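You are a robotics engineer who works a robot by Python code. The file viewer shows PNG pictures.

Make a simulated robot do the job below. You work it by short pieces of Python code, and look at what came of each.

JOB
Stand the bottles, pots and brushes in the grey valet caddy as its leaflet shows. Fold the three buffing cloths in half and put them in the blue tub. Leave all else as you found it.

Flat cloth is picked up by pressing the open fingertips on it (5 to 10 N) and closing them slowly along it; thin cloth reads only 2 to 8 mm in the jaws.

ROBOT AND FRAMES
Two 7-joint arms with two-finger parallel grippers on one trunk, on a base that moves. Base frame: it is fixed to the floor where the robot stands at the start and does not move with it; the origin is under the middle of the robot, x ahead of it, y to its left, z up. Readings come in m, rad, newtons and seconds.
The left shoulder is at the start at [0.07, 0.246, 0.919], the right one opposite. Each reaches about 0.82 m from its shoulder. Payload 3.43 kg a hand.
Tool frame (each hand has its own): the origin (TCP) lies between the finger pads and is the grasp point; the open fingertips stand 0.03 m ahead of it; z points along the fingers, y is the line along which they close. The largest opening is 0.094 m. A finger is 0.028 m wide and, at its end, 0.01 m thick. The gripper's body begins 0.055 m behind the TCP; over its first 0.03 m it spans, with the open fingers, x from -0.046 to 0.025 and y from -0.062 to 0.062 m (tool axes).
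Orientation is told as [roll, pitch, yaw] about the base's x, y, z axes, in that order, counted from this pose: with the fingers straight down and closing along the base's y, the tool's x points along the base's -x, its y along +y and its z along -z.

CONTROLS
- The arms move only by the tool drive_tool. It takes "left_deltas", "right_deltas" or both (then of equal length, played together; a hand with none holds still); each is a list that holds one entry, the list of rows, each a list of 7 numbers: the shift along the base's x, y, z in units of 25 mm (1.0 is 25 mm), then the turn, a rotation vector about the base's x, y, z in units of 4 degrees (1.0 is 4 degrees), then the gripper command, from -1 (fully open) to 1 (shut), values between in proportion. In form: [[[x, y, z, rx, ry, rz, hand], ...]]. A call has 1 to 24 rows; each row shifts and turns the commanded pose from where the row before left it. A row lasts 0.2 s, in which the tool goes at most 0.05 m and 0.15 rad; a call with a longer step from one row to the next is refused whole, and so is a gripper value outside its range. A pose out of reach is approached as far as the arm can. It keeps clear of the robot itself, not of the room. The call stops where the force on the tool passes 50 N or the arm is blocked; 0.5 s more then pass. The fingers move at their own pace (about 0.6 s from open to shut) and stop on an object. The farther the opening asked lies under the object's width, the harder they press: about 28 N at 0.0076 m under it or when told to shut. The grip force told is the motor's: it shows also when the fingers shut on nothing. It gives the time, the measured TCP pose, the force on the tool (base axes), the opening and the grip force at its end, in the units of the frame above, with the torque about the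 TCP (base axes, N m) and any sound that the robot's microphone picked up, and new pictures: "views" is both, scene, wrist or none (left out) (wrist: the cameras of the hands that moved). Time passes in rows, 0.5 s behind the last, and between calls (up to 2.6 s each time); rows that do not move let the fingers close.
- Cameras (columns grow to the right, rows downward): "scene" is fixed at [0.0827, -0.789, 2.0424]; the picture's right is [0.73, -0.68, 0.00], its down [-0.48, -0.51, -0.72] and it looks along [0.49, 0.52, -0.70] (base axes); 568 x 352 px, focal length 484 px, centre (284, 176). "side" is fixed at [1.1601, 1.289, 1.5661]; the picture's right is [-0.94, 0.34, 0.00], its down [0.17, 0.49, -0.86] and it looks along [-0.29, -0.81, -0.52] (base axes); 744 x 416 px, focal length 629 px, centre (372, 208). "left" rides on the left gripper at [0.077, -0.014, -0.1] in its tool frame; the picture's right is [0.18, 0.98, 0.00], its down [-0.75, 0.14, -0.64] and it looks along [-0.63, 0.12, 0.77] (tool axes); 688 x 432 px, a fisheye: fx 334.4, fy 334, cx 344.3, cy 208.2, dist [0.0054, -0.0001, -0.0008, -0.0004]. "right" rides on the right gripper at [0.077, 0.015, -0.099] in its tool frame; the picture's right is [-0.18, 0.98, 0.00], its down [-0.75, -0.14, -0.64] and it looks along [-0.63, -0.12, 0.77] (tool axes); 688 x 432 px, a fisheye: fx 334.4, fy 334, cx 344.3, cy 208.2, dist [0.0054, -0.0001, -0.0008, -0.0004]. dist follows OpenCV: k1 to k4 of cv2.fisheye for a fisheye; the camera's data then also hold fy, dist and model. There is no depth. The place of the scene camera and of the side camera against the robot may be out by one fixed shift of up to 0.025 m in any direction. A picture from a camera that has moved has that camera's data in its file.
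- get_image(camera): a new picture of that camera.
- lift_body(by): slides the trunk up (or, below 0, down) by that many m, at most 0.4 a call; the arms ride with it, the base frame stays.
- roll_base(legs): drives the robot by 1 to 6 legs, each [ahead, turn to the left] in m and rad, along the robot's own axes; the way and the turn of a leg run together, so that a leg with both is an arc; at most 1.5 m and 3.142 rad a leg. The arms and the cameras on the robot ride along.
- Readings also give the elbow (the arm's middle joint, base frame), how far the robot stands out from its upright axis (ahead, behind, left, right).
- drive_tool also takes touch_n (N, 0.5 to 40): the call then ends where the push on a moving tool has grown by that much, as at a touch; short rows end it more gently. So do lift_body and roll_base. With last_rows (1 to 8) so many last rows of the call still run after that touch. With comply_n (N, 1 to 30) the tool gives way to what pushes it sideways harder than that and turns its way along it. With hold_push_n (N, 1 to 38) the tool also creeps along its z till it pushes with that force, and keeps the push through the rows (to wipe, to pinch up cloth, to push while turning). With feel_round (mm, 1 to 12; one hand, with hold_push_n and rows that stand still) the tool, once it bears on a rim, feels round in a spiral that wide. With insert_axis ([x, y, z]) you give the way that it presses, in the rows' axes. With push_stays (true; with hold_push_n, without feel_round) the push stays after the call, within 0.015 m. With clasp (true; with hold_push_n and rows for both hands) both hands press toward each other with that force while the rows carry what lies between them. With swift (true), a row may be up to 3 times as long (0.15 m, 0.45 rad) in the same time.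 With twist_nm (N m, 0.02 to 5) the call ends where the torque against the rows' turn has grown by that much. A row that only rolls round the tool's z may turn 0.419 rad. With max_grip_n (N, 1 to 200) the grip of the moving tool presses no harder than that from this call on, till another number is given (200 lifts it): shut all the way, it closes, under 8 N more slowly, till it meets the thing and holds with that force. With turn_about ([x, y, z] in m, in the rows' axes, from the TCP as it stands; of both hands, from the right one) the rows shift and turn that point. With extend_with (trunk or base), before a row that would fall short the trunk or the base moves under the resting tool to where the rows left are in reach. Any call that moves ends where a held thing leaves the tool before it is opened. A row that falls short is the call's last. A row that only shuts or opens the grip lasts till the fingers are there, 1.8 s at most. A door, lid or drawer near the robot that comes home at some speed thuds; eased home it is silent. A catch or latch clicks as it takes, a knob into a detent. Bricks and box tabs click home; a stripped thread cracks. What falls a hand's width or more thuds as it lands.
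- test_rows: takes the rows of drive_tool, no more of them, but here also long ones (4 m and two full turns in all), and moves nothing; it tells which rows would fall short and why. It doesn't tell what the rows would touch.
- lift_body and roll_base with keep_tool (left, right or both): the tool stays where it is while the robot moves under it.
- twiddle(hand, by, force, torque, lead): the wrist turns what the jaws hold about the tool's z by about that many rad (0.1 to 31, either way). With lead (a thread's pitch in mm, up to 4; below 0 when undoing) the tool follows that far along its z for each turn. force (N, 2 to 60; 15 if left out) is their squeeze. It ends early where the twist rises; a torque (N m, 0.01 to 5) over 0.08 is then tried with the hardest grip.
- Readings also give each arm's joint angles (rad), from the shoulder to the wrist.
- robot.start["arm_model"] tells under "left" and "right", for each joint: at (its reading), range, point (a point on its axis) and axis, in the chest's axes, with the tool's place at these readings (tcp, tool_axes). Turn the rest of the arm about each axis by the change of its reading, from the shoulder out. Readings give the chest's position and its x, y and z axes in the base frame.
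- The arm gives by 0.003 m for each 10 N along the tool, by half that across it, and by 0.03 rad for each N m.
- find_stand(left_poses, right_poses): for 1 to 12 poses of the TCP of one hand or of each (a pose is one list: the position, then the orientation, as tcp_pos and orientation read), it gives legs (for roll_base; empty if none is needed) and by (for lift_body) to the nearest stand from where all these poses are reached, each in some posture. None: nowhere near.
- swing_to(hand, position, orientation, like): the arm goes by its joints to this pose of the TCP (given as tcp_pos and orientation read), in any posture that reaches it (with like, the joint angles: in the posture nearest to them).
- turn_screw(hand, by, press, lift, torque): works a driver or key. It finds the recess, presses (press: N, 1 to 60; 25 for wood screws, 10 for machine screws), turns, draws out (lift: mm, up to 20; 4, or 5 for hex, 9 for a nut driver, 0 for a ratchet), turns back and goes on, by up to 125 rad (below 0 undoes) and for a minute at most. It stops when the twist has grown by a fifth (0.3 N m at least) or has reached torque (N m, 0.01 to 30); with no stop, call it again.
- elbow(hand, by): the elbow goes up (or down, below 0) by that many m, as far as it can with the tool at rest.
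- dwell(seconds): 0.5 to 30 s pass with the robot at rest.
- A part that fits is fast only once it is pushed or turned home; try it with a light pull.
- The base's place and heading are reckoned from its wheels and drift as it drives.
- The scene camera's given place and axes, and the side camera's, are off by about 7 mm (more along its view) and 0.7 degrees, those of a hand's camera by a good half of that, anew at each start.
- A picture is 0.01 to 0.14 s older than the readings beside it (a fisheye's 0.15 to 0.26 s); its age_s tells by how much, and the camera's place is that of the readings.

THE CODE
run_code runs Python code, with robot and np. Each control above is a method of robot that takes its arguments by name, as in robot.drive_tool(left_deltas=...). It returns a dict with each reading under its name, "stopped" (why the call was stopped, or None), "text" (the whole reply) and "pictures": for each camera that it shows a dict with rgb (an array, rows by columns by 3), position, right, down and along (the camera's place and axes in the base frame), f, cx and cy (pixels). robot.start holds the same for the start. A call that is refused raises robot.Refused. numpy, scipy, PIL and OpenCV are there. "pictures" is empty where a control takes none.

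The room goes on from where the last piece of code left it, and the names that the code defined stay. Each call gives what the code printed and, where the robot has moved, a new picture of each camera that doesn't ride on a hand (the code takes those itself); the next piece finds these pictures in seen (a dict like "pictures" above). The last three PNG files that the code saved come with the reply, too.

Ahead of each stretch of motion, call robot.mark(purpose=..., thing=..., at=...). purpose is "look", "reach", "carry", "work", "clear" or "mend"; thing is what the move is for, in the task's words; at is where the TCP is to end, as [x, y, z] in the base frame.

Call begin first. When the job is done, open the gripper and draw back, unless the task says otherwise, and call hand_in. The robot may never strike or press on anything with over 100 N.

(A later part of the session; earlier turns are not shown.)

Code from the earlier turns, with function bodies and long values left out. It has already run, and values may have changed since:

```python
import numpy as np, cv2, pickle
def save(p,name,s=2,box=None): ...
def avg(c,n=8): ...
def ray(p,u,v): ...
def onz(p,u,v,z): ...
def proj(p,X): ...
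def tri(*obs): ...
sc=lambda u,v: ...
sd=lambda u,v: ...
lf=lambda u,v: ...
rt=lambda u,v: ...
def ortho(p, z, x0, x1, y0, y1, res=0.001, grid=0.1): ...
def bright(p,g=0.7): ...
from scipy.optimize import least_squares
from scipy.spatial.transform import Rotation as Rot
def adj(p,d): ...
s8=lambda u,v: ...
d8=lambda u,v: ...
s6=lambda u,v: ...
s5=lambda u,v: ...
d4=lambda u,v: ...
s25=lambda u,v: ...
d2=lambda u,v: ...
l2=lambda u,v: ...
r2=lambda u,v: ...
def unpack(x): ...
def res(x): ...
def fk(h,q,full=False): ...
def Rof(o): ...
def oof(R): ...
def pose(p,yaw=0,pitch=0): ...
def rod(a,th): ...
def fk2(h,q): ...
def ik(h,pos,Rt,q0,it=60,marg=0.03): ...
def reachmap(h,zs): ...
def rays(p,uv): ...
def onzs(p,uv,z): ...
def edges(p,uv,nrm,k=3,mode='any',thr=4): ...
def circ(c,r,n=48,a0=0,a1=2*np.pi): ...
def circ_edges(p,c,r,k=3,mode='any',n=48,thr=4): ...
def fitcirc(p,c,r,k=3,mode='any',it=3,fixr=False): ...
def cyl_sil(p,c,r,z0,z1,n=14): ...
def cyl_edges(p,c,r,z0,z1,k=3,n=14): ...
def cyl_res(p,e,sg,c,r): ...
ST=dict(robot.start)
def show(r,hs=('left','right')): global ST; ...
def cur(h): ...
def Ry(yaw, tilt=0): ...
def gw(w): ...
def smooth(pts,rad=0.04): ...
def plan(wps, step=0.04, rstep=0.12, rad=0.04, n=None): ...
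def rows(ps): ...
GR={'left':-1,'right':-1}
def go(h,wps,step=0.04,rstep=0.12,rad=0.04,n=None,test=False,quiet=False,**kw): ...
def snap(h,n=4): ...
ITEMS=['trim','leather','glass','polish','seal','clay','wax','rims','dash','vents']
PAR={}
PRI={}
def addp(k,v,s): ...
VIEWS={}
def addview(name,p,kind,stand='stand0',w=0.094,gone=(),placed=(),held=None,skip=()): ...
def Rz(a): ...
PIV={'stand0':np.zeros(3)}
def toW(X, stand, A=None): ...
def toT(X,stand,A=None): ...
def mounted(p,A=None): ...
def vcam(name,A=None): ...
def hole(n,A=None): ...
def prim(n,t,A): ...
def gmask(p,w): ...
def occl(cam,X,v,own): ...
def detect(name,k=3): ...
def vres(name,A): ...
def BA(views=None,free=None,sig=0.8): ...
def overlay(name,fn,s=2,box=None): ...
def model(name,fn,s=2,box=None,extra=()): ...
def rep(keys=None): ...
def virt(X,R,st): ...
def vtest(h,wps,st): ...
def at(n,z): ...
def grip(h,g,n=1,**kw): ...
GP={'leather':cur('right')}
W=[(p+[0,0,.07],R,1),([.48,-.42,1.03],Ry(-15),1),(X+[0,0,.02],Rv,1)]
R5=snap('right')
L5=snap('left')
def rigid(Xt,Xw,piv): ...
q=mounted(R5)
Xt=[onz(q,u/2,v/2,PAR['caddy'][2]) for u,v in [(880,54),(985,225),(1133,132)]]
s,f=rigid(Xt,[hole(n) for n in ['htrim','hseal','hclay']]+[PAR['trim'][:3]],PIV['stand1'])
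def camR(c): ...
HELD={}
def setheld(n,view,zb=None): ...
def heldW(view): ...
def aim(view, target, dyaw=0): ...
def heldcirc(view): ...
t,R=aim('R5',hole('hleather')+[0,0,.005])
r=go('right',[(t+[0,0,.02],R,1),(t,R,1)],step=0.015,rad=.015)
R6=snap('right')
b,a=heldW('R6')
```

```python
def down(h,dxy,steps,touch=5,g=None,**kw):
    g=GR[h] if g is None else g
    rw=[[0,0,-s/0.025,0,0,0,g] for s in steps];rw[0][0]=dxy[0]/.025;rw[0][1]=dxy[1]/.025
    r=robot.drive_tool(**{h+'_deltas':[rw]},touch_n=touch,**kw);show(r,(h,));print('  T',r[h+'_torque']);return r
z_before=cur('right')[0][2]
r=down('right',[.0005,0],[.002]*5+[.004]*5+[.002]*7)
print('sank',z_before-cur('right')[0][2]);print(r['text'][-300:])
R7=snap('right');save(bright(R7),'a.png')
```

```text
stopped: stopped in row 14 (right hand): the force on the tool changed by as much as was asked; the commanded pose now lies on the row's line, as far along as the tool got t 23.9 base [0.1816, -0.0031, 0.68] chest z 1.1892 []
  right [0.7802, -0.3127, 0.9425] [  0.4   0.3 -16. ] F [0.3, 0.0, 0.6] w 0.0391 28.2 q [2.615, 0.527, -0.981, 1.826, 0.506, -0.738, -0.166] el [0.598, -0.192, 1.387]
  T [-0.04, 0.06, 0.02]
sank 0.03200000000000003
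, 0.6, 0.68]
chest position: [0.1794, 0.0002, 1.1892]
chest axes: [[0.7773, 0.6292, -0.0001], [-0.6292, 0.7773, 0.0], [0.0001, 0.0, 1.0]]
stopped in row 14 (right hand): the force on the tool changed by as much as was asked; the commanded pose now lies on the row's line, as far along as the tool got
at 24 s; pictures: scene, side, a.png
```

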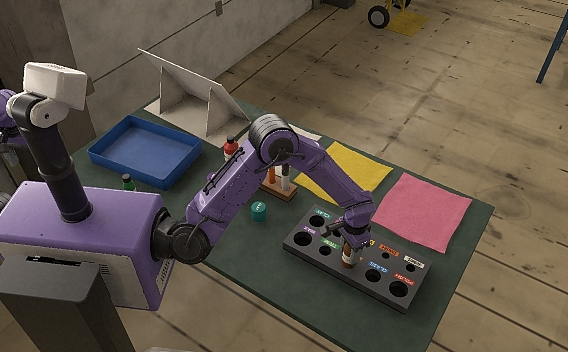

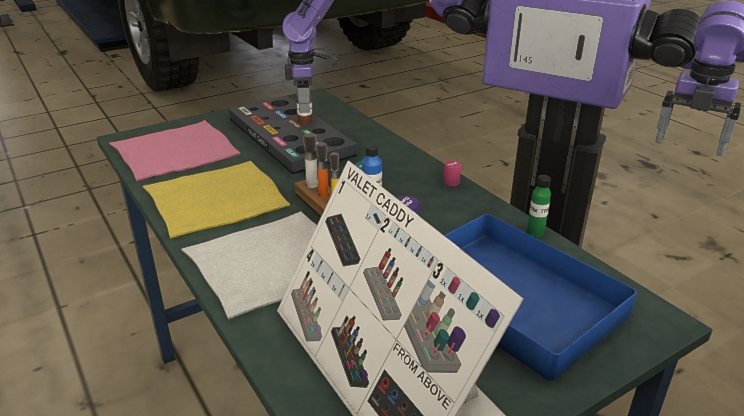

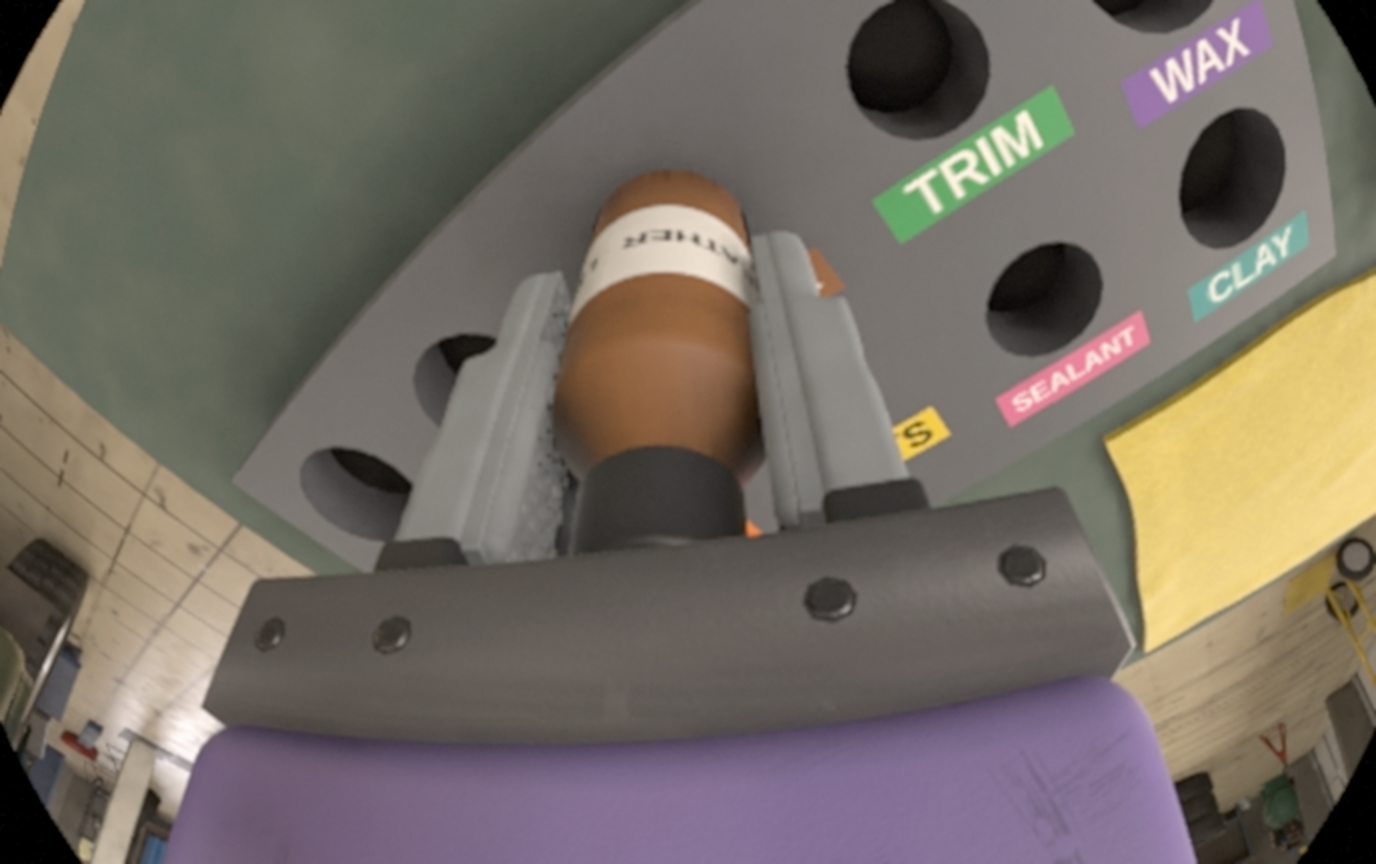

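```python
addview('R7',R7,'right','stand1',w=.039,gone=['leather'],held=(.02,.097));detect('R7',3);BA(['R7'],['vR7']);print(PAR['vR7'],heldW('R7')[0]-hole('hleather'))
model('R7','b.png',4,(400,0,680,200),extra=[(hole(n)-[0,0,.030],PAR[n][0]) for n in ('htrim','hseal','hclay')])
PLACED=['leather']
def T(X): return toT(X,STAND)
STAND='stand1'
robot.mark(purpose='clear',thing='brown LEATHER bottle',at=list(cur('right')[0]+[0,0,.1]))
r=grip('right',gw(.058))
p,R=cur('right');tp=T(at('trim',1.025))
W=[(p+[0,0,.12],R,gw(.058)),([.70,.04,1.07],Ry(35),gw(.075)),(tp+[0,0,.04],Ry(70),gw(.075)),(tp,Ry(72),gw(.075))]
tx=go('right',W,rad=[.035,.2,.04],test=True);print(tx)
if tx=='every row is in reach':
    robot.mark(purpose='reach',thing='green TRIM bottle',at=list(T(at('trim',.93))))
    r=go('right',W,rad=[.035,.2,.04],step=.045)
    R8=snap('right');addview('R8',R8,'right',STAND,w=ST['right_width'],placed=PLACED);model('R8','a.png')
```

```text
{'R7': 0.23}
[-0.0004  0.0002  0.0004 -0.0015  0.      0.001 ] [-0.0001 -0.0002 -0.0267]
stopped: None t 24.6 base [0.1817, -0.0031, 0.68] chest z 1.1893 []
  right [0.7802, -0.3125, 0.9424] [  0.4   0.2 -16. ] F [0.3, 0.4, 0.7] w 0.0581 0.0 q [2.615, 0.527, -0.979, 1.827, 0.504, -0.737, -0.168] el [0.598, -0.192, 1.387]
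every row is in reach
stopped: None t 29.4 base [0.1816, -0.0031, 0.68] chest z 1.1902 []
  right [0.4568, 0.3575, 1.0247] [ 0.   0.2 72. ] F [0.5, 0.7, 0.9] w 0.0752 0.0 q [2.344, -0.267, 0.827, 1.433, -0.159, -1.204, 0.803] el [0.491, 0.061, 1.367]
  TEXT ["right joints allow a turn about the tool's z of: [0.0, -4.887]"]
at 29 s; pictures: scene, side, b.png, a.png
```

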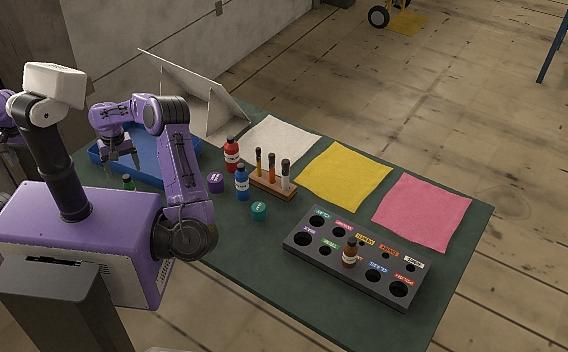

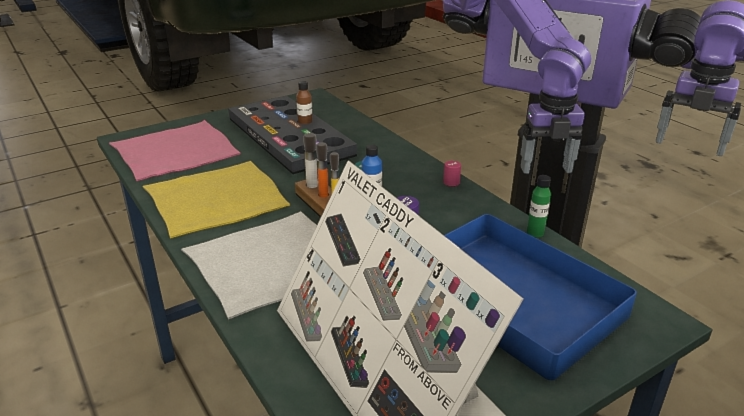

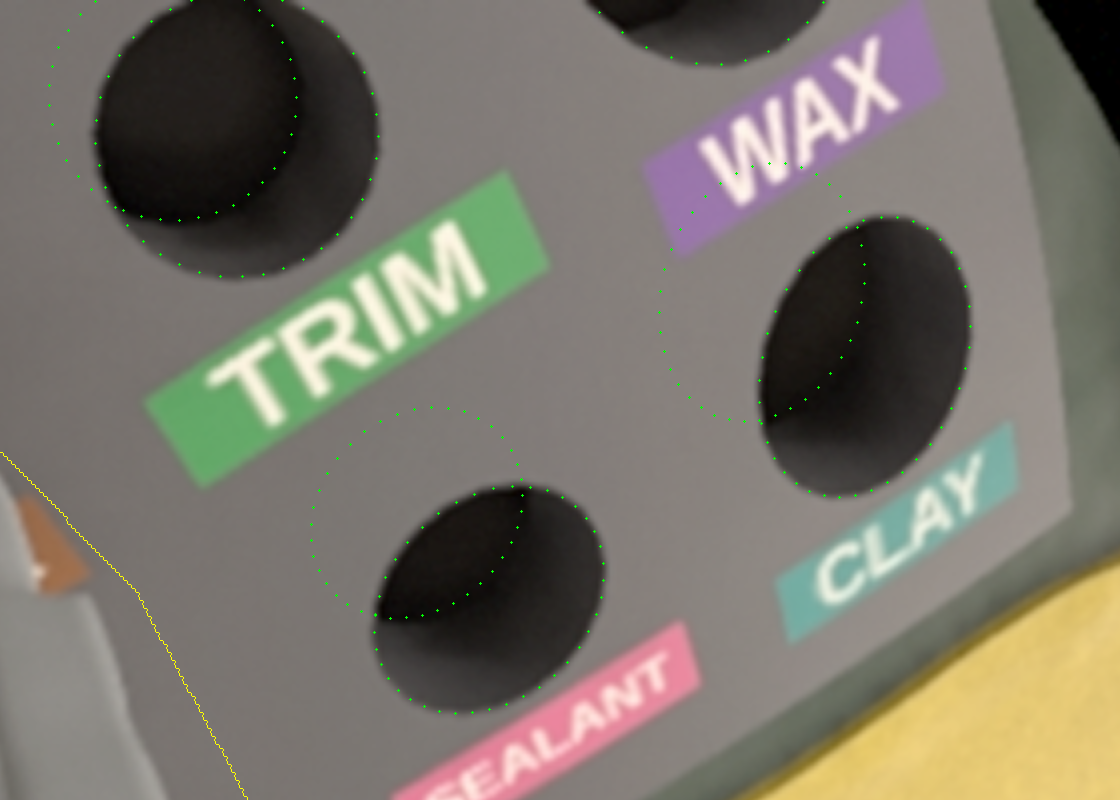

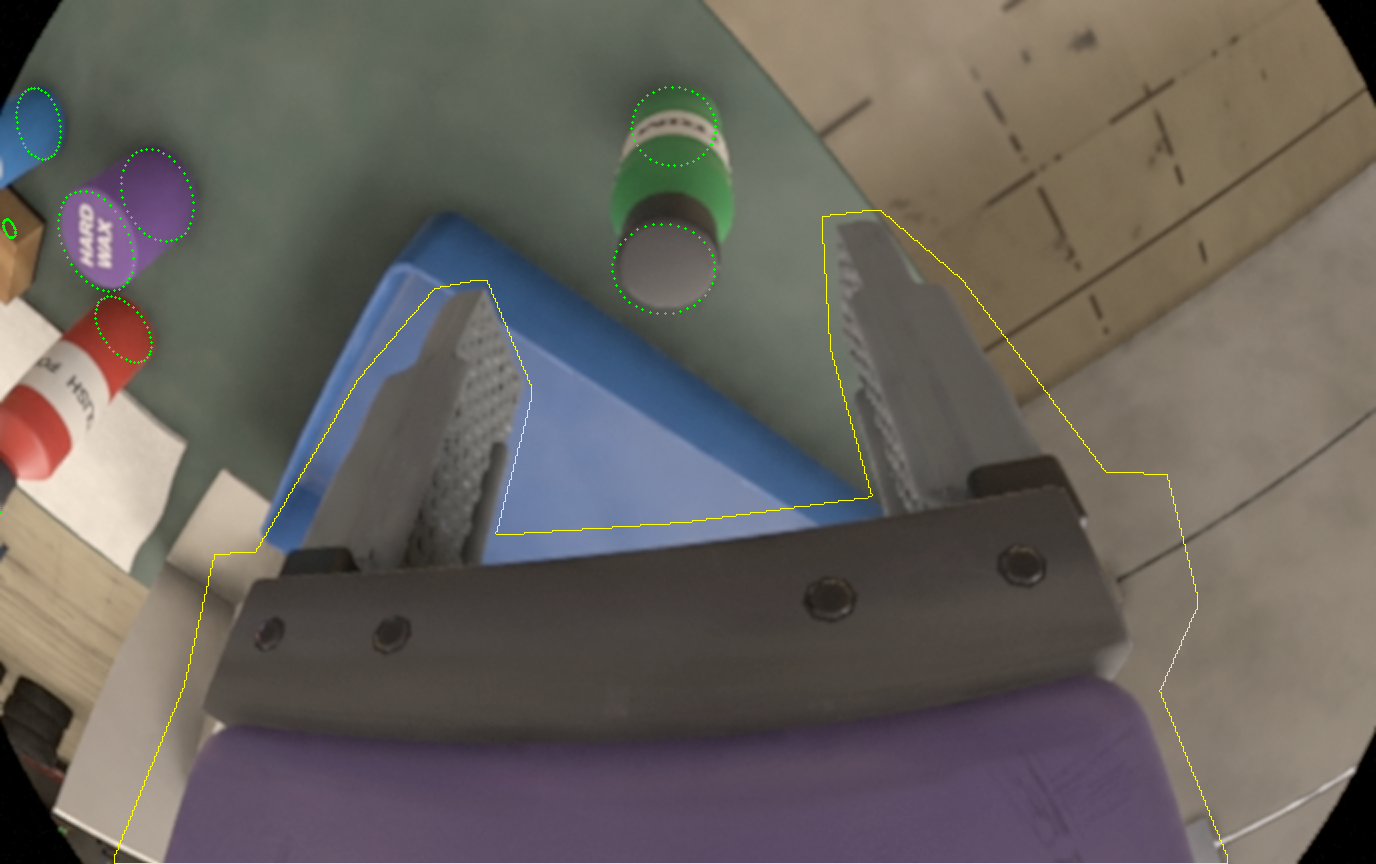

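```python
PAR['cap'][0]=.0118;PRI['cap']=(np.array([.0118]),np.array([.001]))
for k in PRI:
    if k[0]=='v' and k[1:] in VIEWS: PRI[k]=(np.zeros(6),np.array([.0006]*3+[.0015]*3))
def addview(name,p,kind,stand='stand0',w=0.094,gone=(),placed=(),held=None,skip=()):
    VIEWS[name]=dict(p=p,kind=kind,stand=stand,w=w,gone=set(gone),placed=set(placed),held=held,skip=set(skip))
    if kind in('left','right'): addp('v'+name,np.zeros(6),[.0006]*3+[.0015]*3)
for n in ['R8','R2','L0','L2','L1','L5']: detect(n,4)
SD=BA()
for n in ['R8','R2','L0','L2','L1','L5']: detect(n,2)
SD=BA();rep(['mright','caddy','stand1','cap','ztab']+ITEMS);overlay('R8','a.png')
def local(view,X):
    # where map point X lies in the told frame, as seen from this view
    c=vcam(view);m=mounted(VIEWS[view]['p']);return m['position']+camR(m)@(camR(c).T@(np.array(X)-c['position']))
tp=local('R8',at('trim',.931));print(tp,T(at('trim',.931)))
r=go('right',[(tp+[0,0,.06],Ry(72),gw(.07)),(tp,Ry(72),gw(.058))],step=.025)
R9=snap('right');addview('R9',R9,'right',STAND,w=ST['right_width'],placed=PLACED);detect('R9',3);BA(['R9'],['vR9']);print(PAR['vR9']);setheld('trim','R9');model('R9','b.png')
```

```text
{'S0': 0.13, 'S2': 0.11, 'S1': 0.12, 'D1': 0.15, 'L0': 0.13, 'L1': 0.17, 'L2': 0.2, 'R0': 0.2, 'R1': 0.2, 'R2': 0.18, 'R3': 0.15, 'R5': 0.11, 'L5': 0.26, 'R6': 0.13, 'R7': 0.14, 'R8': 0.2}
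{'S0': 0.13, 'S2': 0.11, 'S1': 0.12, 'D1': 0.14, 'L0': 0.13, 'L1': 0.16, 'L2': 0.19, 'R0': 0.2, 'R1': 0.19, 'R2': 0.18, 'R3': 0.15, 'R5': 0.11, 'L5': 0.21, 'R6': 0.13, 'R7': 0.15, 'R8': 0.19}
mright [-0.0035  0.0037  0.0054 -0.0005 -0.0037  0.0046] [0.0006 0.0008 0.0017 0.0007 0.0011 0.0015]
caddy [ 0.7844 -0.3058  0.8734  0.2341] [0.0009 0.0011 0.0017 0.0017]
stand1 [-0.0008 -0.0017  0.0155  0.0006] [0.0006 0.0008 0.0011 0.0004]
cap [0.0122] [0.0002]
ztab [0.8395] [0.0017]
trim [0.4507 0.3589 0.9734 0.0176] [0.0012 0.001  0.0017 0.0001]
leather [ 0.5818 -0.0768  0.9782  0.0201] [0.0008 0.0009 0.0017 0.0001]
glass [0.7434 0.1378 0.9883 0.0223] [0.0011 0.0012 0.0018 0.0002]
polish [0.8038 0.2695 0.9884 0.0255] [0.0013 0.0013 0.0019 0.0002]
seal [0.5217 0.0976 0.8894 0.0198] [0.0009 0.0009 0.0017 0.0001]
clay [0.7232 0.0324 0.8892 0.0237] [0.001  0.0011 0.0017 0.0001]
wax [0.6987 0.2327 0.893  0.0276] [0.0012 0.0012 0.0017 0.0001]
rims [0.8579 0.0486 0.9892 0.013 ] [0.0011 0.0013 0.01   0.0002]
dash [0.8456 0.1023 0.9894 0.01  ] [0.0012 0.0013 0.01   0.0002]
vents [0.8331 0.1553 0.9897 0.0068] [0.0014 0.0015 0.01   0.0002]
[0.4565 0.3564 0.9301] [0.457  0.3563 0.9304]
stopped: None t 31.2 base [0.1816, -0.0031, 0.68] chest z 1.1894 []
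  right [0.4563, 0.3565, 0.9301] [ 0.2 -0.3 71.9] F [-0.1, 0.0, 1.2] w 0.0572 0.0 q [2.084, -0.26, 0.827, 1.426, -0.487, -1.066, 0.915] el [0.522, 0.083, 1.307]
  TEXT ["right joints allow a turn about the tool's z of: [0.524, -4.363]"]
{'R9': 0.33}
[ 0.0001 -0.     -0.0006  0.0001  0.0005 -0.0004]
held in tool: foot [ 0.0004 -0.0011  0.0905] axis [-0.005   0.0045 -1.    ]
at 31 s; pictures: scene, side, a.png, b.png
```

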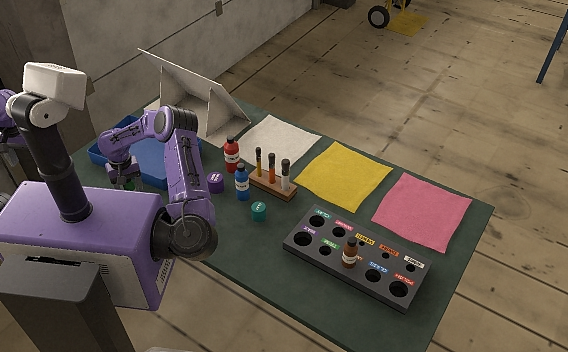

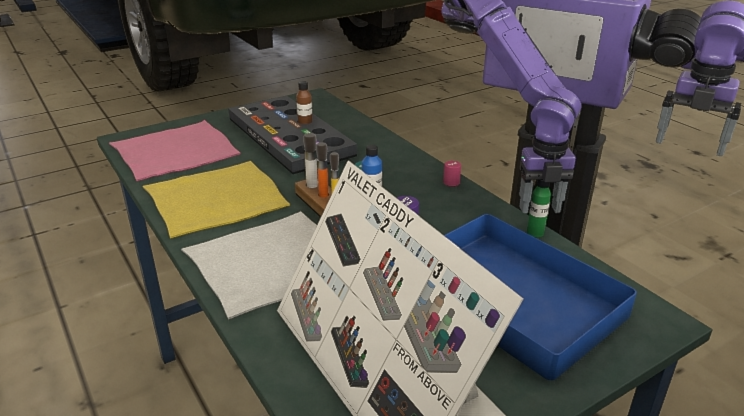

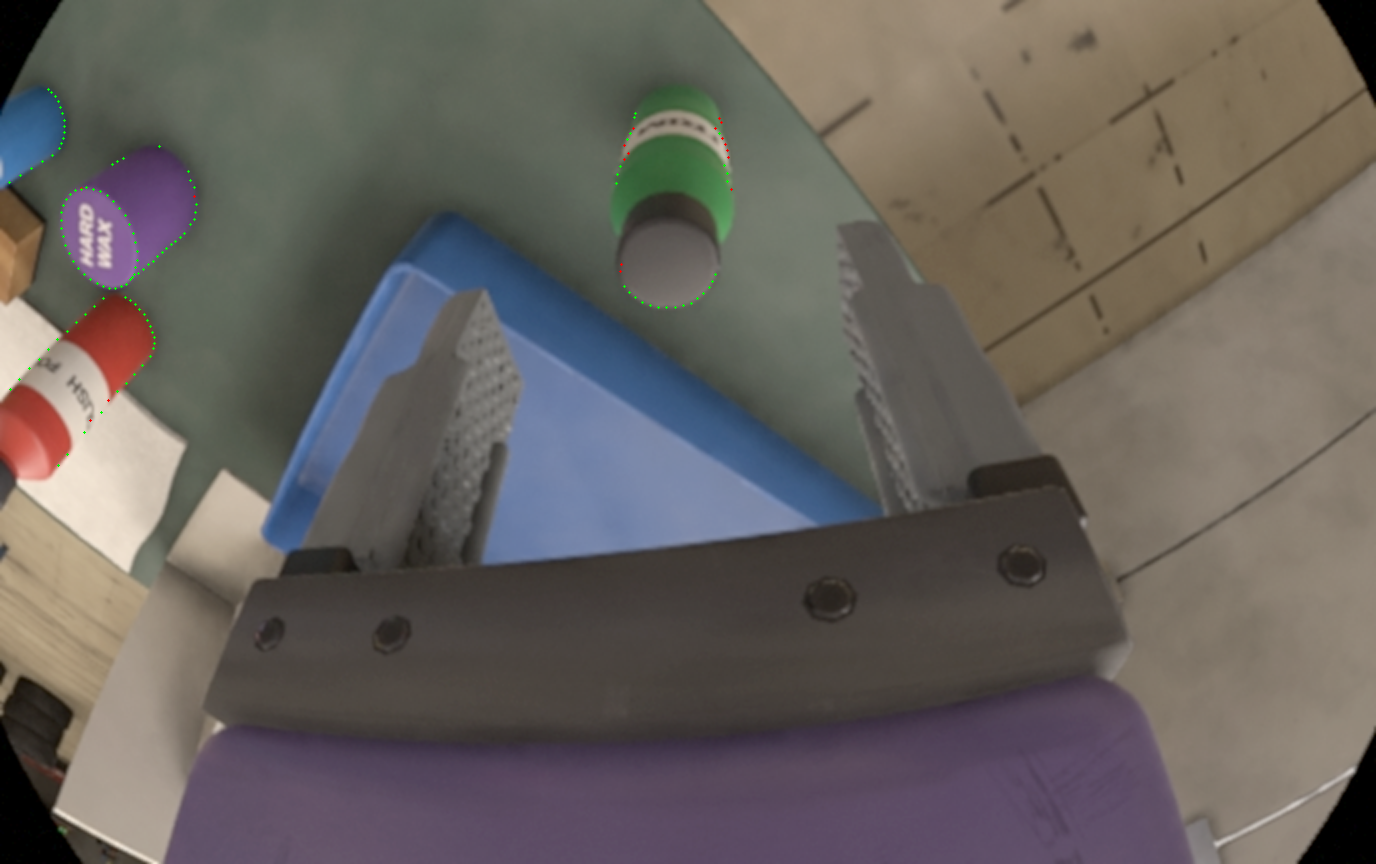

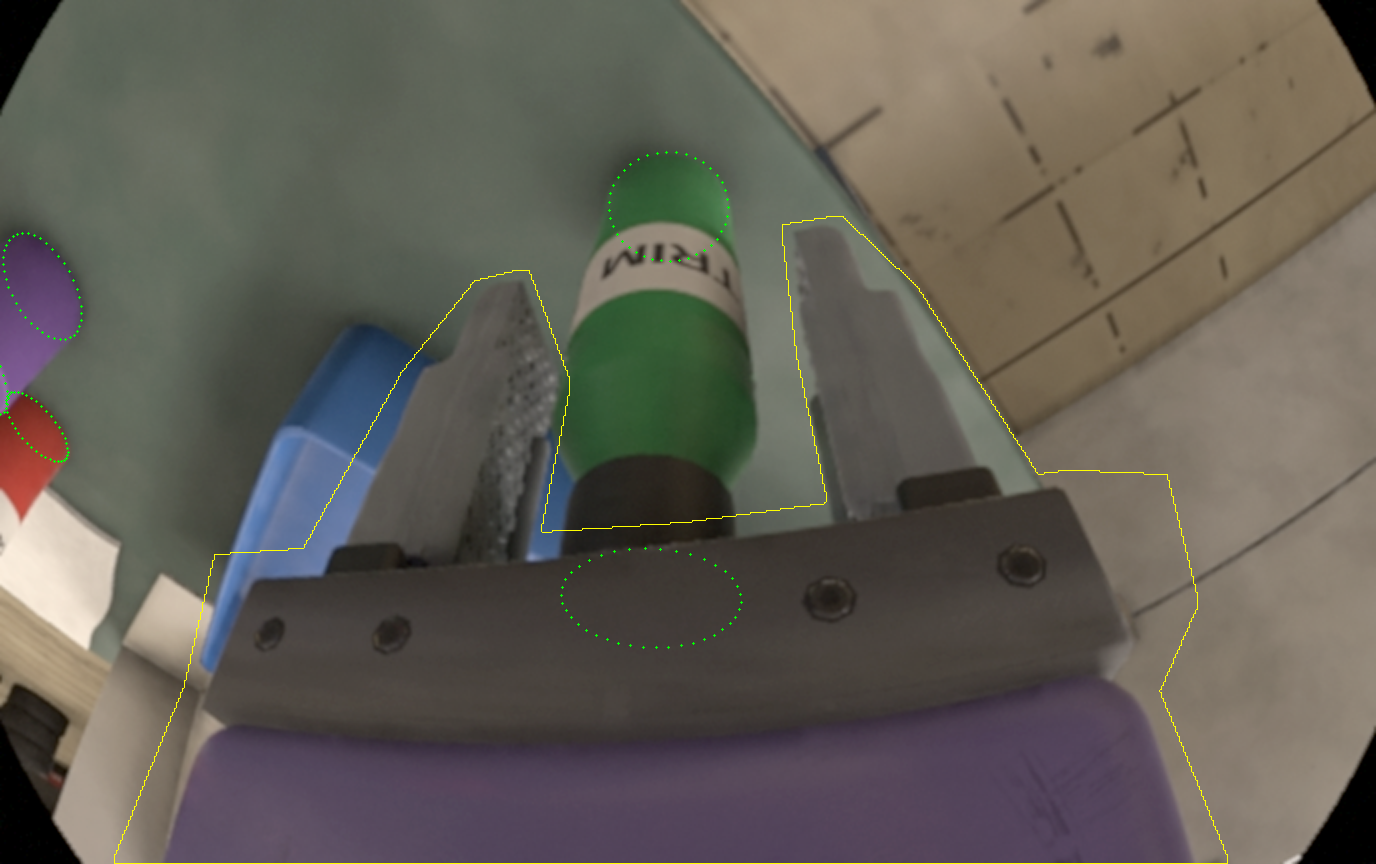

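```python
NV=[10]
def view(h='right',held=None,gone=(),k=3,fit=True):
    NV[0]+=1;name=h[0].upper()+str(NV[0]);p=snap(h)
    addview(name,p,h,STAND,w=ST[h+'_width'],placed=PLACED,gone=gone,held=held)
    if fit:
        detect(name,k);BA([name],['v'+name]);detect(name,2);BA([name],['v'+name]);print(name,PAR['v'+name])
    return name
def fitheld(name,L=.04,k=3,show_=True):
    v=VIEWS[name];m=mounted(v['p']);t,R=v['p']['st'];Rc=camR(m);msk=gmask(v['p'],v['w'])
    b0=m['position']+Rc@HELD['b'];a0=Rc@HELD['a'];x=np.zeros(3)
    for it in range(3):
        b=b0+R@np.r_[x[:2],0];r=HELD['r']+x[2]
        X=circ(b,r,72);X[:,2]-=((X[:,:2]-b[:2])@a0[:2])/a0[2];uv=proj(m,X);tt=np.roll(uv,-1,0)-np.roll(uv,1,0);nr=np.c_[tt[:,1],-tt[:,0]];nr/=np.linalg.norm(nr,axis=1)[:,None]
        d=m['position'][:2]-b[:2];cs=((X[:,:2]-b[:2])@d)/r/np.linalg.norm(d);ok=(cs>r/np.linalg.norm(d))&(msk[uv[:,1].astype(int),uv[:,0].astype(int)]==0)
        e,o2,_=edges(m,uv[ok],nr[ok],k if it==0 else 2,'any',4);e=e[o2]
        def f(x):
            b=b0+R@np.r_[x[:2],0];o,dd=rays(m,e);Q=o+dd*(((b-o)@a0)/(dd@a0))[:,None]
            return np.r_[(np.linalg.norm(Q-b,axis=1)-HELD['r']-x[2])/.0002,x[2]/.00015]
        s=least_squares(f,x,loss='cauchy',x_scale=.001);x=s.x
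    print('fitheld dx,dy,dr mm',x*1000,len(e),np.median(np.abs(s.fun))*.2)
    return x,Rc.T@R@np.r_[x[:2],0]
r=grip('right',1);GP['trim']=cur('right')
robot.mark(purpose='carry',thing='green TRIM bottle',at=list(T(at('htrim',.937))))
t,R=aim('R9',hole('htrim')+[0,0,.03],dyaw=-72-16)
p,R_=cur('right')
W=[(p+[0,0,.09],R_,1),([.66,.04,1.02],Ry(30),1),(t+[0,0,.025],R,1),(t,R,1)]
tx=go('right',W,rad=[.03,.2,.03],test=True);print(tx)
if tx=='every row is in reach':
    r=go('right',W,rad=[.03,.2,.03],step=.04)
    V=view(held=(.018,.091),gone=['trim']);x,db=fitheld(V);b,a=heldW(V);print('foot-hole',b-hole('htrim'),a);model(V,'a.png',3,(150,0,600,300),extra=heldcirc(V))
print('leather check',end=' ');keep=dict(HELD);setheld('leather','R3');fitheld('R5');HELD.update(keep)
```

```text
stopped: None t 32.2 base [0.1816, -0.0031, 0.68] chest z 1.1894 []
  right [0.4565, 0.3566, 0.9302] [ 0.1 -0.2 71.9] F [0.2, 0.0, 1.3] w 0.035 27.8 q [2.082, -0.262, 0.826, 1.422, -0.485, -1.072, 0.913] el [0.522, 0.084, 1.306]
every row is in reach
stopped: None t 37.5 base [0.1817, -0.0031, 0.68] chest z 1.1893 []
  right [0.7634, -0.2344, 0.9942] [  0.2  -0.5 -16. ] F [0.1, -0.2, 0.5] w 0.035 27.4 q [2.749, 0.298, -0.88, 2.023, 0.403, -0.75, 0.079] el [0.55, -0.154, 1.432]
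  TEXT ["right joints allow a turn about the tool's z of: [3.316, -3.491]"]
{'R11': 0.12}
{'R11': 0.11}
R11 [ 0.0001 -0.0007 -0.0004 -0.0002 -0.     -0.0002]
fitheld dx,dy,dr mm [0.4637 0.6574 0.2365] 31 0.04464395046257548
foot-hole [-0.     -0.0013  0.0305] [-0.0042  0.002   1.    ]
leather check held in tool: foot [-0.0009 -0.0008  0.0962] axis [ 0.0038  0.0077 -1.0001]
fitheld dx,dy,dr mm [ 0.2242  0.366  -0.0942] 30 0.07510764509858725
at 37 s; pictures: scene, side, a.png
```

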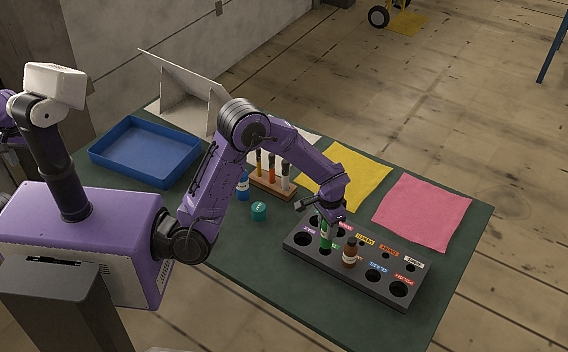

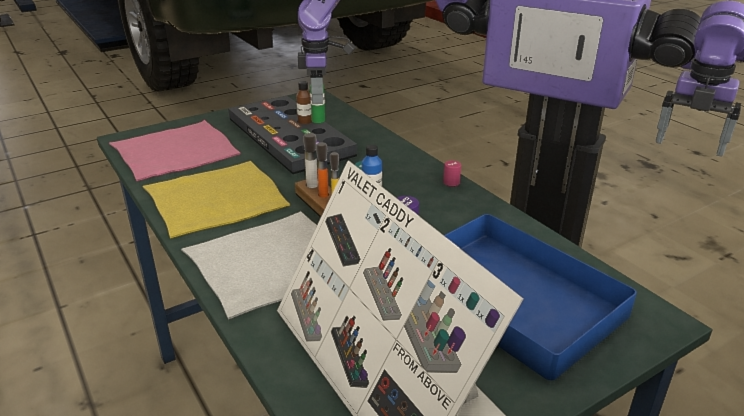

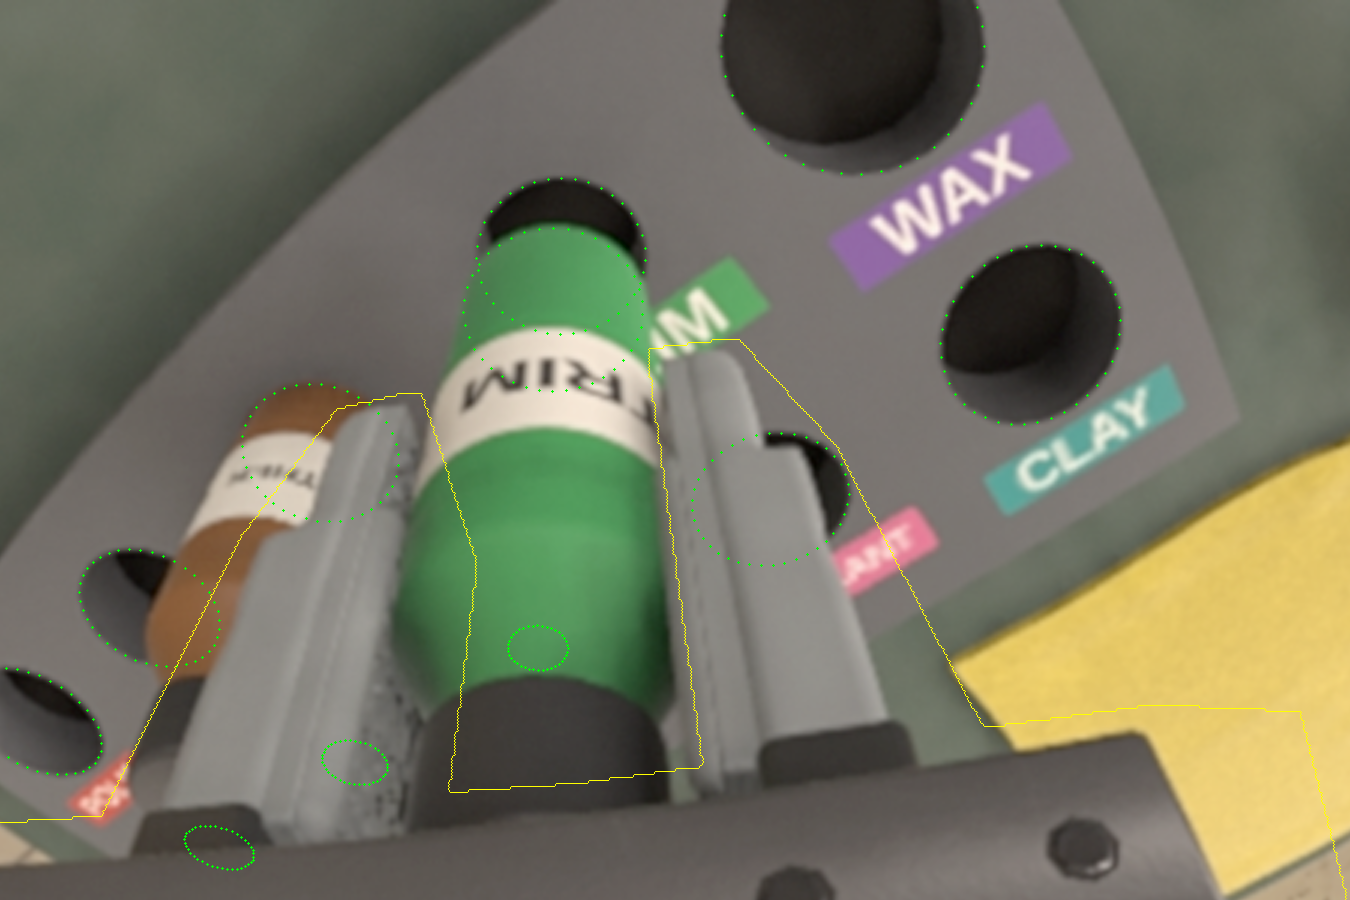

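```python
def insert(n,V,held,expect,tol=.0025):
    t,R=aim(V,hole('h'+n)+[0,0,.006])
    go('right',[(t+[0,0,.008],R,1),(t,R,1)],step=.012,rad=.006)
    V2=view(held=held,gone=[n]);b,a=heldW(V2);e=b-hole('h'+n);print('foot-hole',e,a)
    if np.hypot(*e[:2])>tol: return V2,False
    dxy=-(Rz(-PAR[STAND][2])@e)[:2]
    z0=cur('right')[0][2];left=z0-expect
    steps=[.002]*5+[.004]*int((left-.010-.004)/.004);steps+=[.002]*int((left+.008-sum(steps))/.002)
    r=down('right',dxy,steps);z=cur('right')[0][2];print('sank',z0-z,'above expected',z-expect)
    return V2,abs(z-expect)<.0025
HELD['b']=HELD['b']+db-camR(mounted(VIEWS[V]['p'])).T@VIEWS[V]['p']['st'][1]@np.array([.0002,0,0])
V2,ok=insert('trim',V,(.018,.091),GP['trim'][0][2]+.0065);print(ok)
save(bright(snap('right')),'a.png')
```

```text
stopped: None t 38.7 base [0.1817, -0.0031, 0.68] chest z 1.1893 []
  right [0.7641, -0.2345, 0.9694] [  0.5   0.1 -16. ] F [0.0, -0.4, 0.1] w 0.035 28.1 q [2.705, 0.356, -0.857, 2.011, 0.393, -0.693, 0.056] el [0.565, -0.161, 1.42]
  TEXT ["right joints allow a turn about the tool's z of: [3.316, -3.491]"]
{'R12': 0.15}
{'R12': 0.17}
R12 [-0.0005  0.0003  0.0014 -0.0017 -0.0006 -0.0002]
foot-hole [-0.0006  0.0005  0.0074] [ 0.0037 -0.0038  1.    ]
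stopped: stopped in row 16 (right hand): the force on the tool changed by as much as was asked; the commanded pose now lies on the row's line, as far along as the tool got t 42.3 base [0.1817, -0.0031, 0.68] chest z 1.1892 []
  right [0.7646, -0.2347, 0.9367] [  0.4   0.  -16. ] F [0.4, -0.4, -0.1] w 0.035 28.2 q [2.641, 0.428, -0.82, 1.991, 0.377, -0.604, 0.024] el [0.585, -0.168, 1.403]
  T [-0.01, 0.0, 0.01]
sank 0.03270000000000006 above expected 0.0
True
at 42 s; pictures: scene, side, a.png
```

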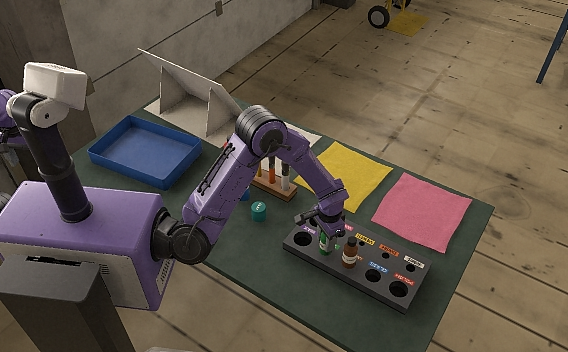

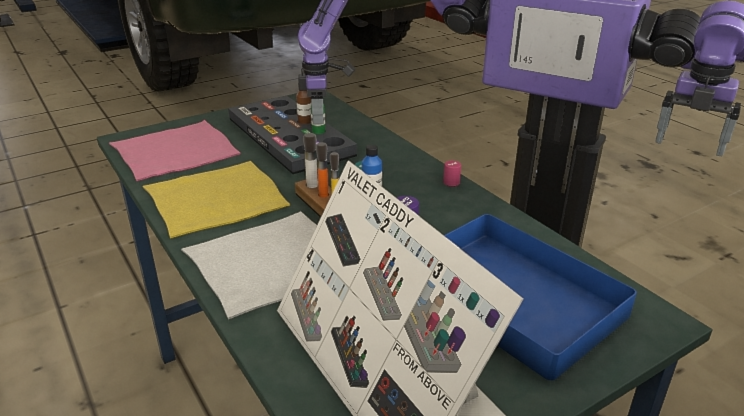

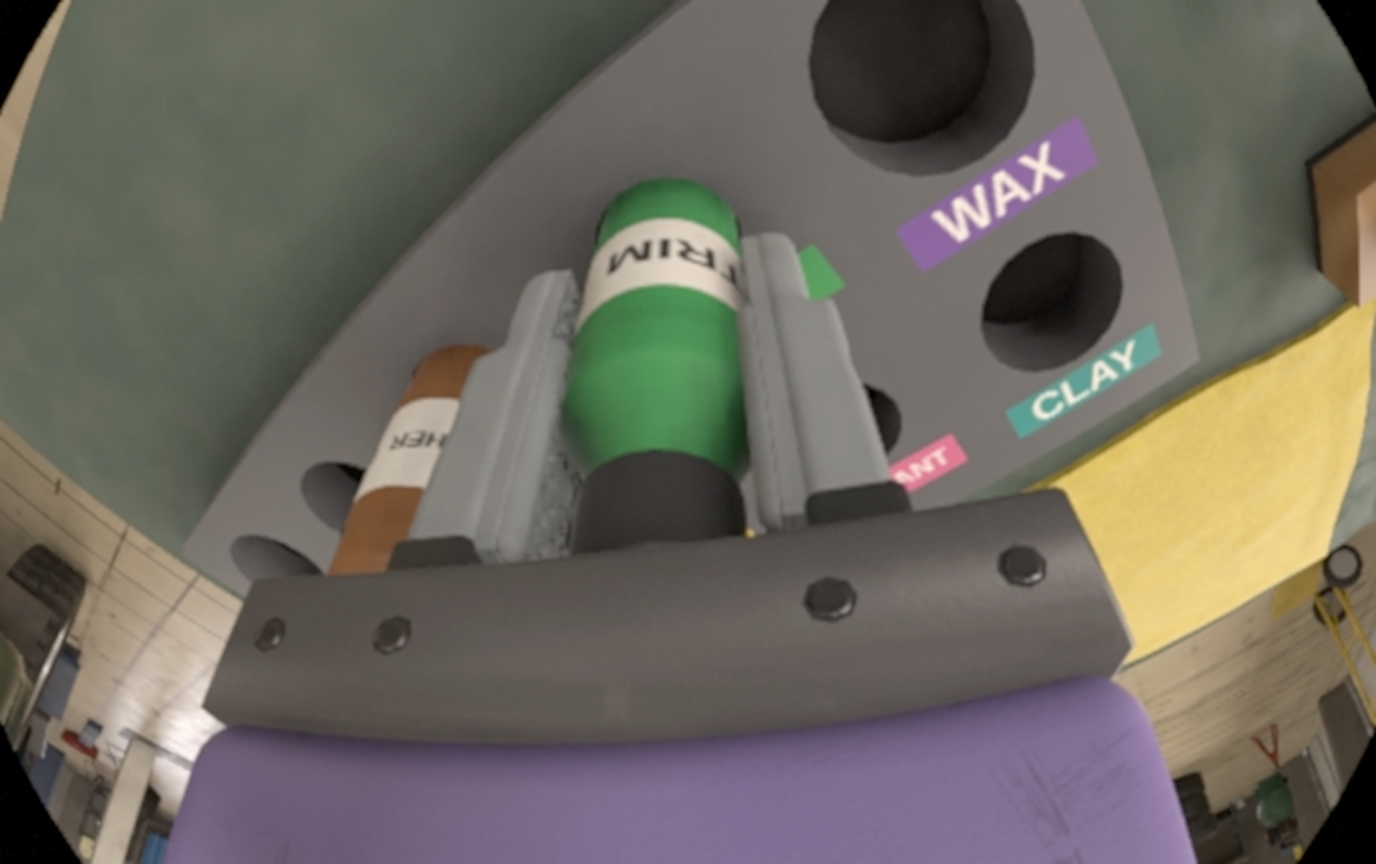

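```python
def leave_and_reach(done,w_rel,n,thing,yaw,zpre,zg,w_pre,mid,zup=1.06,rad=(.035,.15,.04),tilt=0):
    PLACED.append(done[0])
    p,R=cur('right');tp=T(at(n,zpre))
    W=[(np.r_[p[:2],zup],R,gw(w_rel))]+[(m[0],m[1],gw(w_pre)) for m in mid]+[(np.r_[tp[:2],max(zup,zpre+.03)],Ry(yaw,tilt),gw(w_pre)),(tp,Ry(yaw,tilt),gw(w_pre))]
    tx=go('right',W+[(T(at(n,zg)),Ry(yaw,tilt),0)],rad=list(rad)+[.01],test=True);print(tx)
    if tx!='every row is in reach': PLACED.pop();return None
    robot.mark(purpose='clear',thing=done[1],at=list(np.r_[p[:2],zup]))
    grip('right',gw(w_rel))
    robot.mark(purpose='reach',thing=thing,at=list(T(at(n,zg))))
    go('right',W,rad=list(rad),step=.045)
    return view()
def lower(n,V,zg,yaw,w_pre,w,tilt=0):
    BA([V],['v'+V]);tp=local(V,at(n,zg))+Ry(yaw)@np.array([0,.0004,0]);print('grasp at',tp,T(at(n,zg)))
    p,_=cur('right')
    r=go('right',[(np.r_[tp[:2],(p[2]*2+tp[2])/3],Ry(yaw,tilt),gw(w_pre)),(tp,Ry(yaw,tilt),gw(w))],step=.025)
    Vg=view();return Vg
V=leave_and_reach(('trim','green TRIM bottle'),.052,'glass','blue GLASS bottle',45,1.04,.945,.075,[],zup=1.07,rad=(.04,.04))
model(V,'a.png')
```

```text
every row is in reach
stopped: None t 43.1 base [0.1817, -0.0031, 0.68] chest z 1.1893 []
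  right [0.7646, -0.2346, 0.9366] [  0.4  -0.1 -16. ] F [0.2, 0.1, 0.0] w 0.0521 0.0 q [2.641, 0.428, -0.819, 1.993, 0.377, -0.6, 0.023] el [0.585, -0.168, 1.403]
stopped: None t 46.6 base [0.1817, -0.0031, 0.68] chest z 1.1899 []
  right [0.7457, 0.1307, 1.0395] [-0.4  0.3 45. ] F [-0.3, -0.4, 0.4] w 0.0747 0.1 q [2.567, -0.201, -0.173, 1.712, 0.611, -1.065, -0.063] el [0.495, 0.006, 1.413]
  TEXT ["right joints allow a turn about the tool's z of: [0.524, -4.189]"]
{'R13': 0.25}
{'R13': 0.24}
R13 [-0.0001 -0.      0.0009 -0.0011  0.0008 -0.0011]
at 47 s; pictures: scene, side, a.png
```

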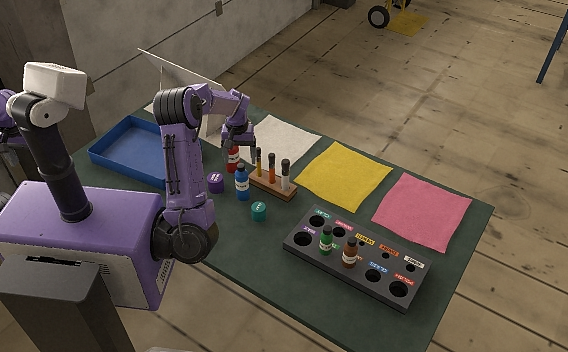

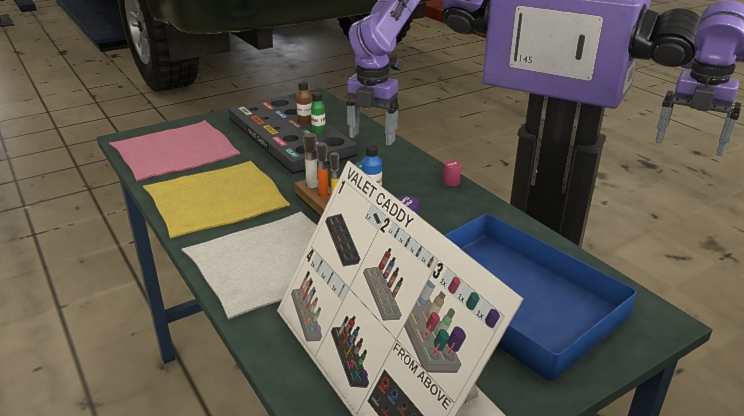

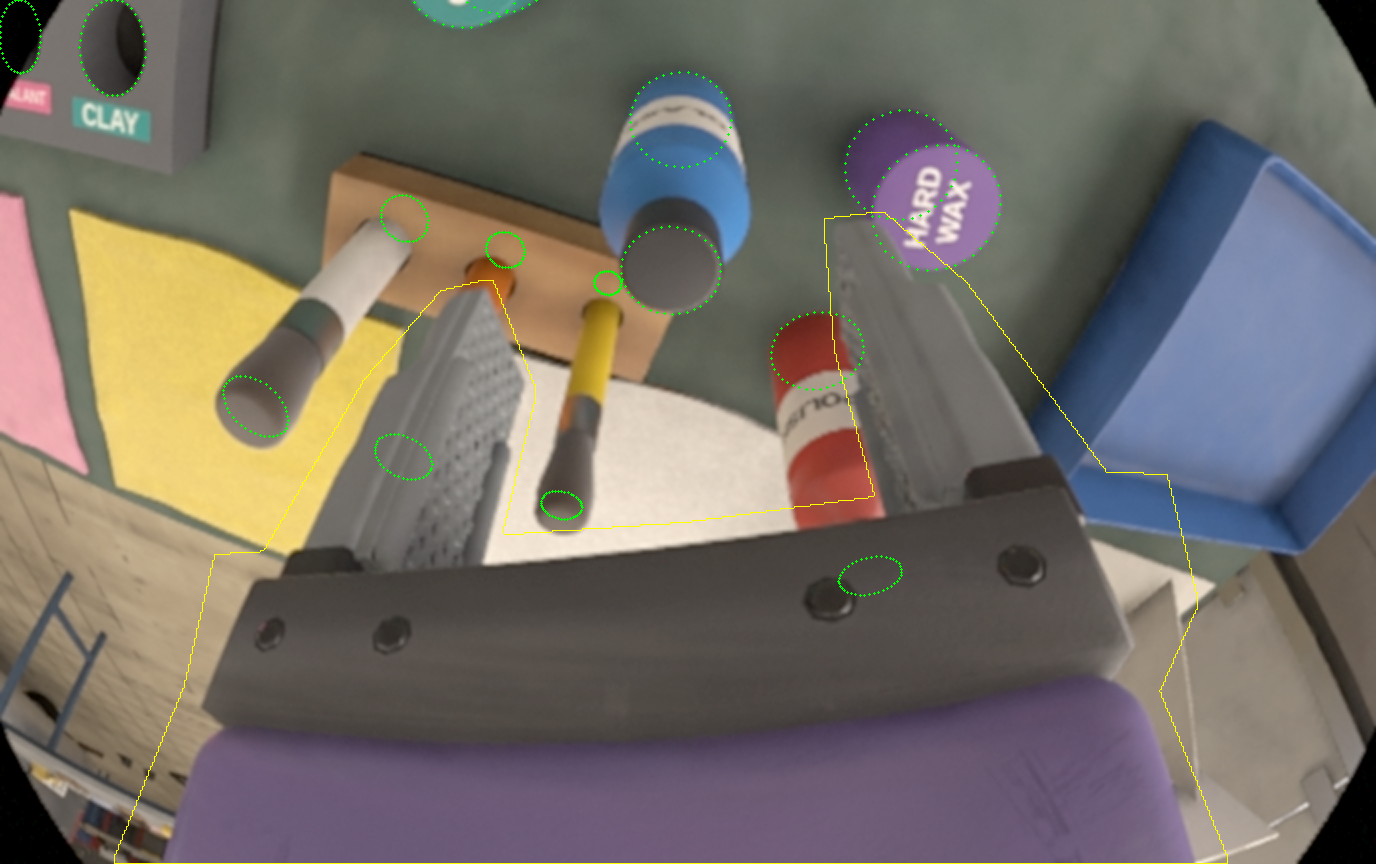

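```python
def carry(n,Vg,thing,yaw_to,lift,mids,rad,held,zend):
    setheld(n,Vg) if n not in ITEMS[7:] else None
    p,R_=cur('right');y0=np.degrees(oof(R_)[2])
    t,R=aim(Vg,hole('h'+n)+[0,0,.03],dyaw=yaw_to-y0)
    W=[(p+[0,0,lift],R_,1)]+[(m[0],Rz(np.radians(m[1]-y0))@R_,1) for m in mids[:-1]]+[(np.r_[t[:2],mids[-1]],R,1),(t,R,1)]
    tx=go('right',W+[(t-[0,0,.06],R,1)],rad=list(rad)+[.01],test=True);print(tx)
    if tx!='every row is in reach': return None
    grip('right',1);GP[n]=cur('right')
    if ST['right_width']<2*PAR[n][3]-.005: print('grip width wrong');return None
    robot.mark(purpose='carry',thing=thing,at=list(t-[0,0,.058]))
    r=go('right',W,rad=list(rad),step=.04)
    V=view(held=held,gone=[n]);x,db=fitheld(V)
    if np.abs(x[:2]).max()<.002: HELD['b']=HELD['b']+db-camR(mounted(VIEWS[V]['p'])).T@VIEWS[V]['p']['st'][1]@np.array([.0002,0,0])
    b,a=heldW(V);print('foot-hole',b-hole('h'+n),a);model(V,'a.png',3,(150,0,600,300),extra=heldcirc(V))
    return V
Vg=lower('glass',V,.946,45,.072,.064)
V=carry('glass',Vg,'blue GLASS bottle',-16,.09,[([.765,-.12,1.118],15),1.118],[.04,.1,.04],(.022,.107),None)
```

```text
{'R13': 0.24}
grasp at [0.7462 0.1314 0.9446] [0.7463 0.1308 0.9454]
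stopped: None t 48.1 base [0.1817, -0.0031, 0.68] chest z 1.1899 []
  right [0.7461, 0.1314, 0.9445] [ 0.1  0.  45. ] F [-0.2, 0.3, 0.6] w 0.0655 0.2 q [2.361, -0.168, -0.152, 1.705, 0.572, -0.813, -0.164] el [0.534, 0.027, 1.373]
  TEXT ["right joints allow a turn about the tool's z of: [0.873, -4.014]"]
{'R14': 0.3}
{'R14': 0.29}
R14 [-0.0003  0.      0.0018  0.001  -0.0005 -0.0012]
held in tool: foot [ 0.0003 -0.001   0.1075] axis [-0.0011  0.0022 -1.    ]
every row is in reach
stopped: None t 49.0 base [0.1817, -0.0031, 0.68] chest z 1.1899 []
  right [0.7462, 0.1314, 0.9444] [ 0.1  0.  45. ] F [-0.1, -0.1, 0.7] w 0.0435 27.9 q [2.361, -0.169, -0.154, 1.705, 0.572, -0.813, -0.164] el [0.534, 0.027, 1.373]
stopped: None t 53.5 base [0.1817, -0.0031, 0.68] chest z 1.1894 []
  right [0.7979, -0.3915, 1.0084] [  0.4  -0.3 -15.9] F [0.8, 0.2, -1.7] w 0.0433 28.1 q [2.623, 0.538, -1.187, 1.613, 0.675, -1.038, -0.248] el [0.595, -0.202, 1.388]
  TEXT ["right joints allow a turn about the tool's z of: [3.491, -2.967]"]
{'R15': 0.1}
{'R15': 0.11}
R15 [ 0.0006 -0.0003  0.0008  0.0002 -0.0014 -0.0003]
fitheld dx,dy,dr mm [-0.568   0.303  -0.1391] 29 0.09134207735585209
foot-hole [ 0.0013 -0.0012  0.029 ] [-0.0064 -0.0034  1.0001]
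at 53 s; pictures: scene, side, a.png
```

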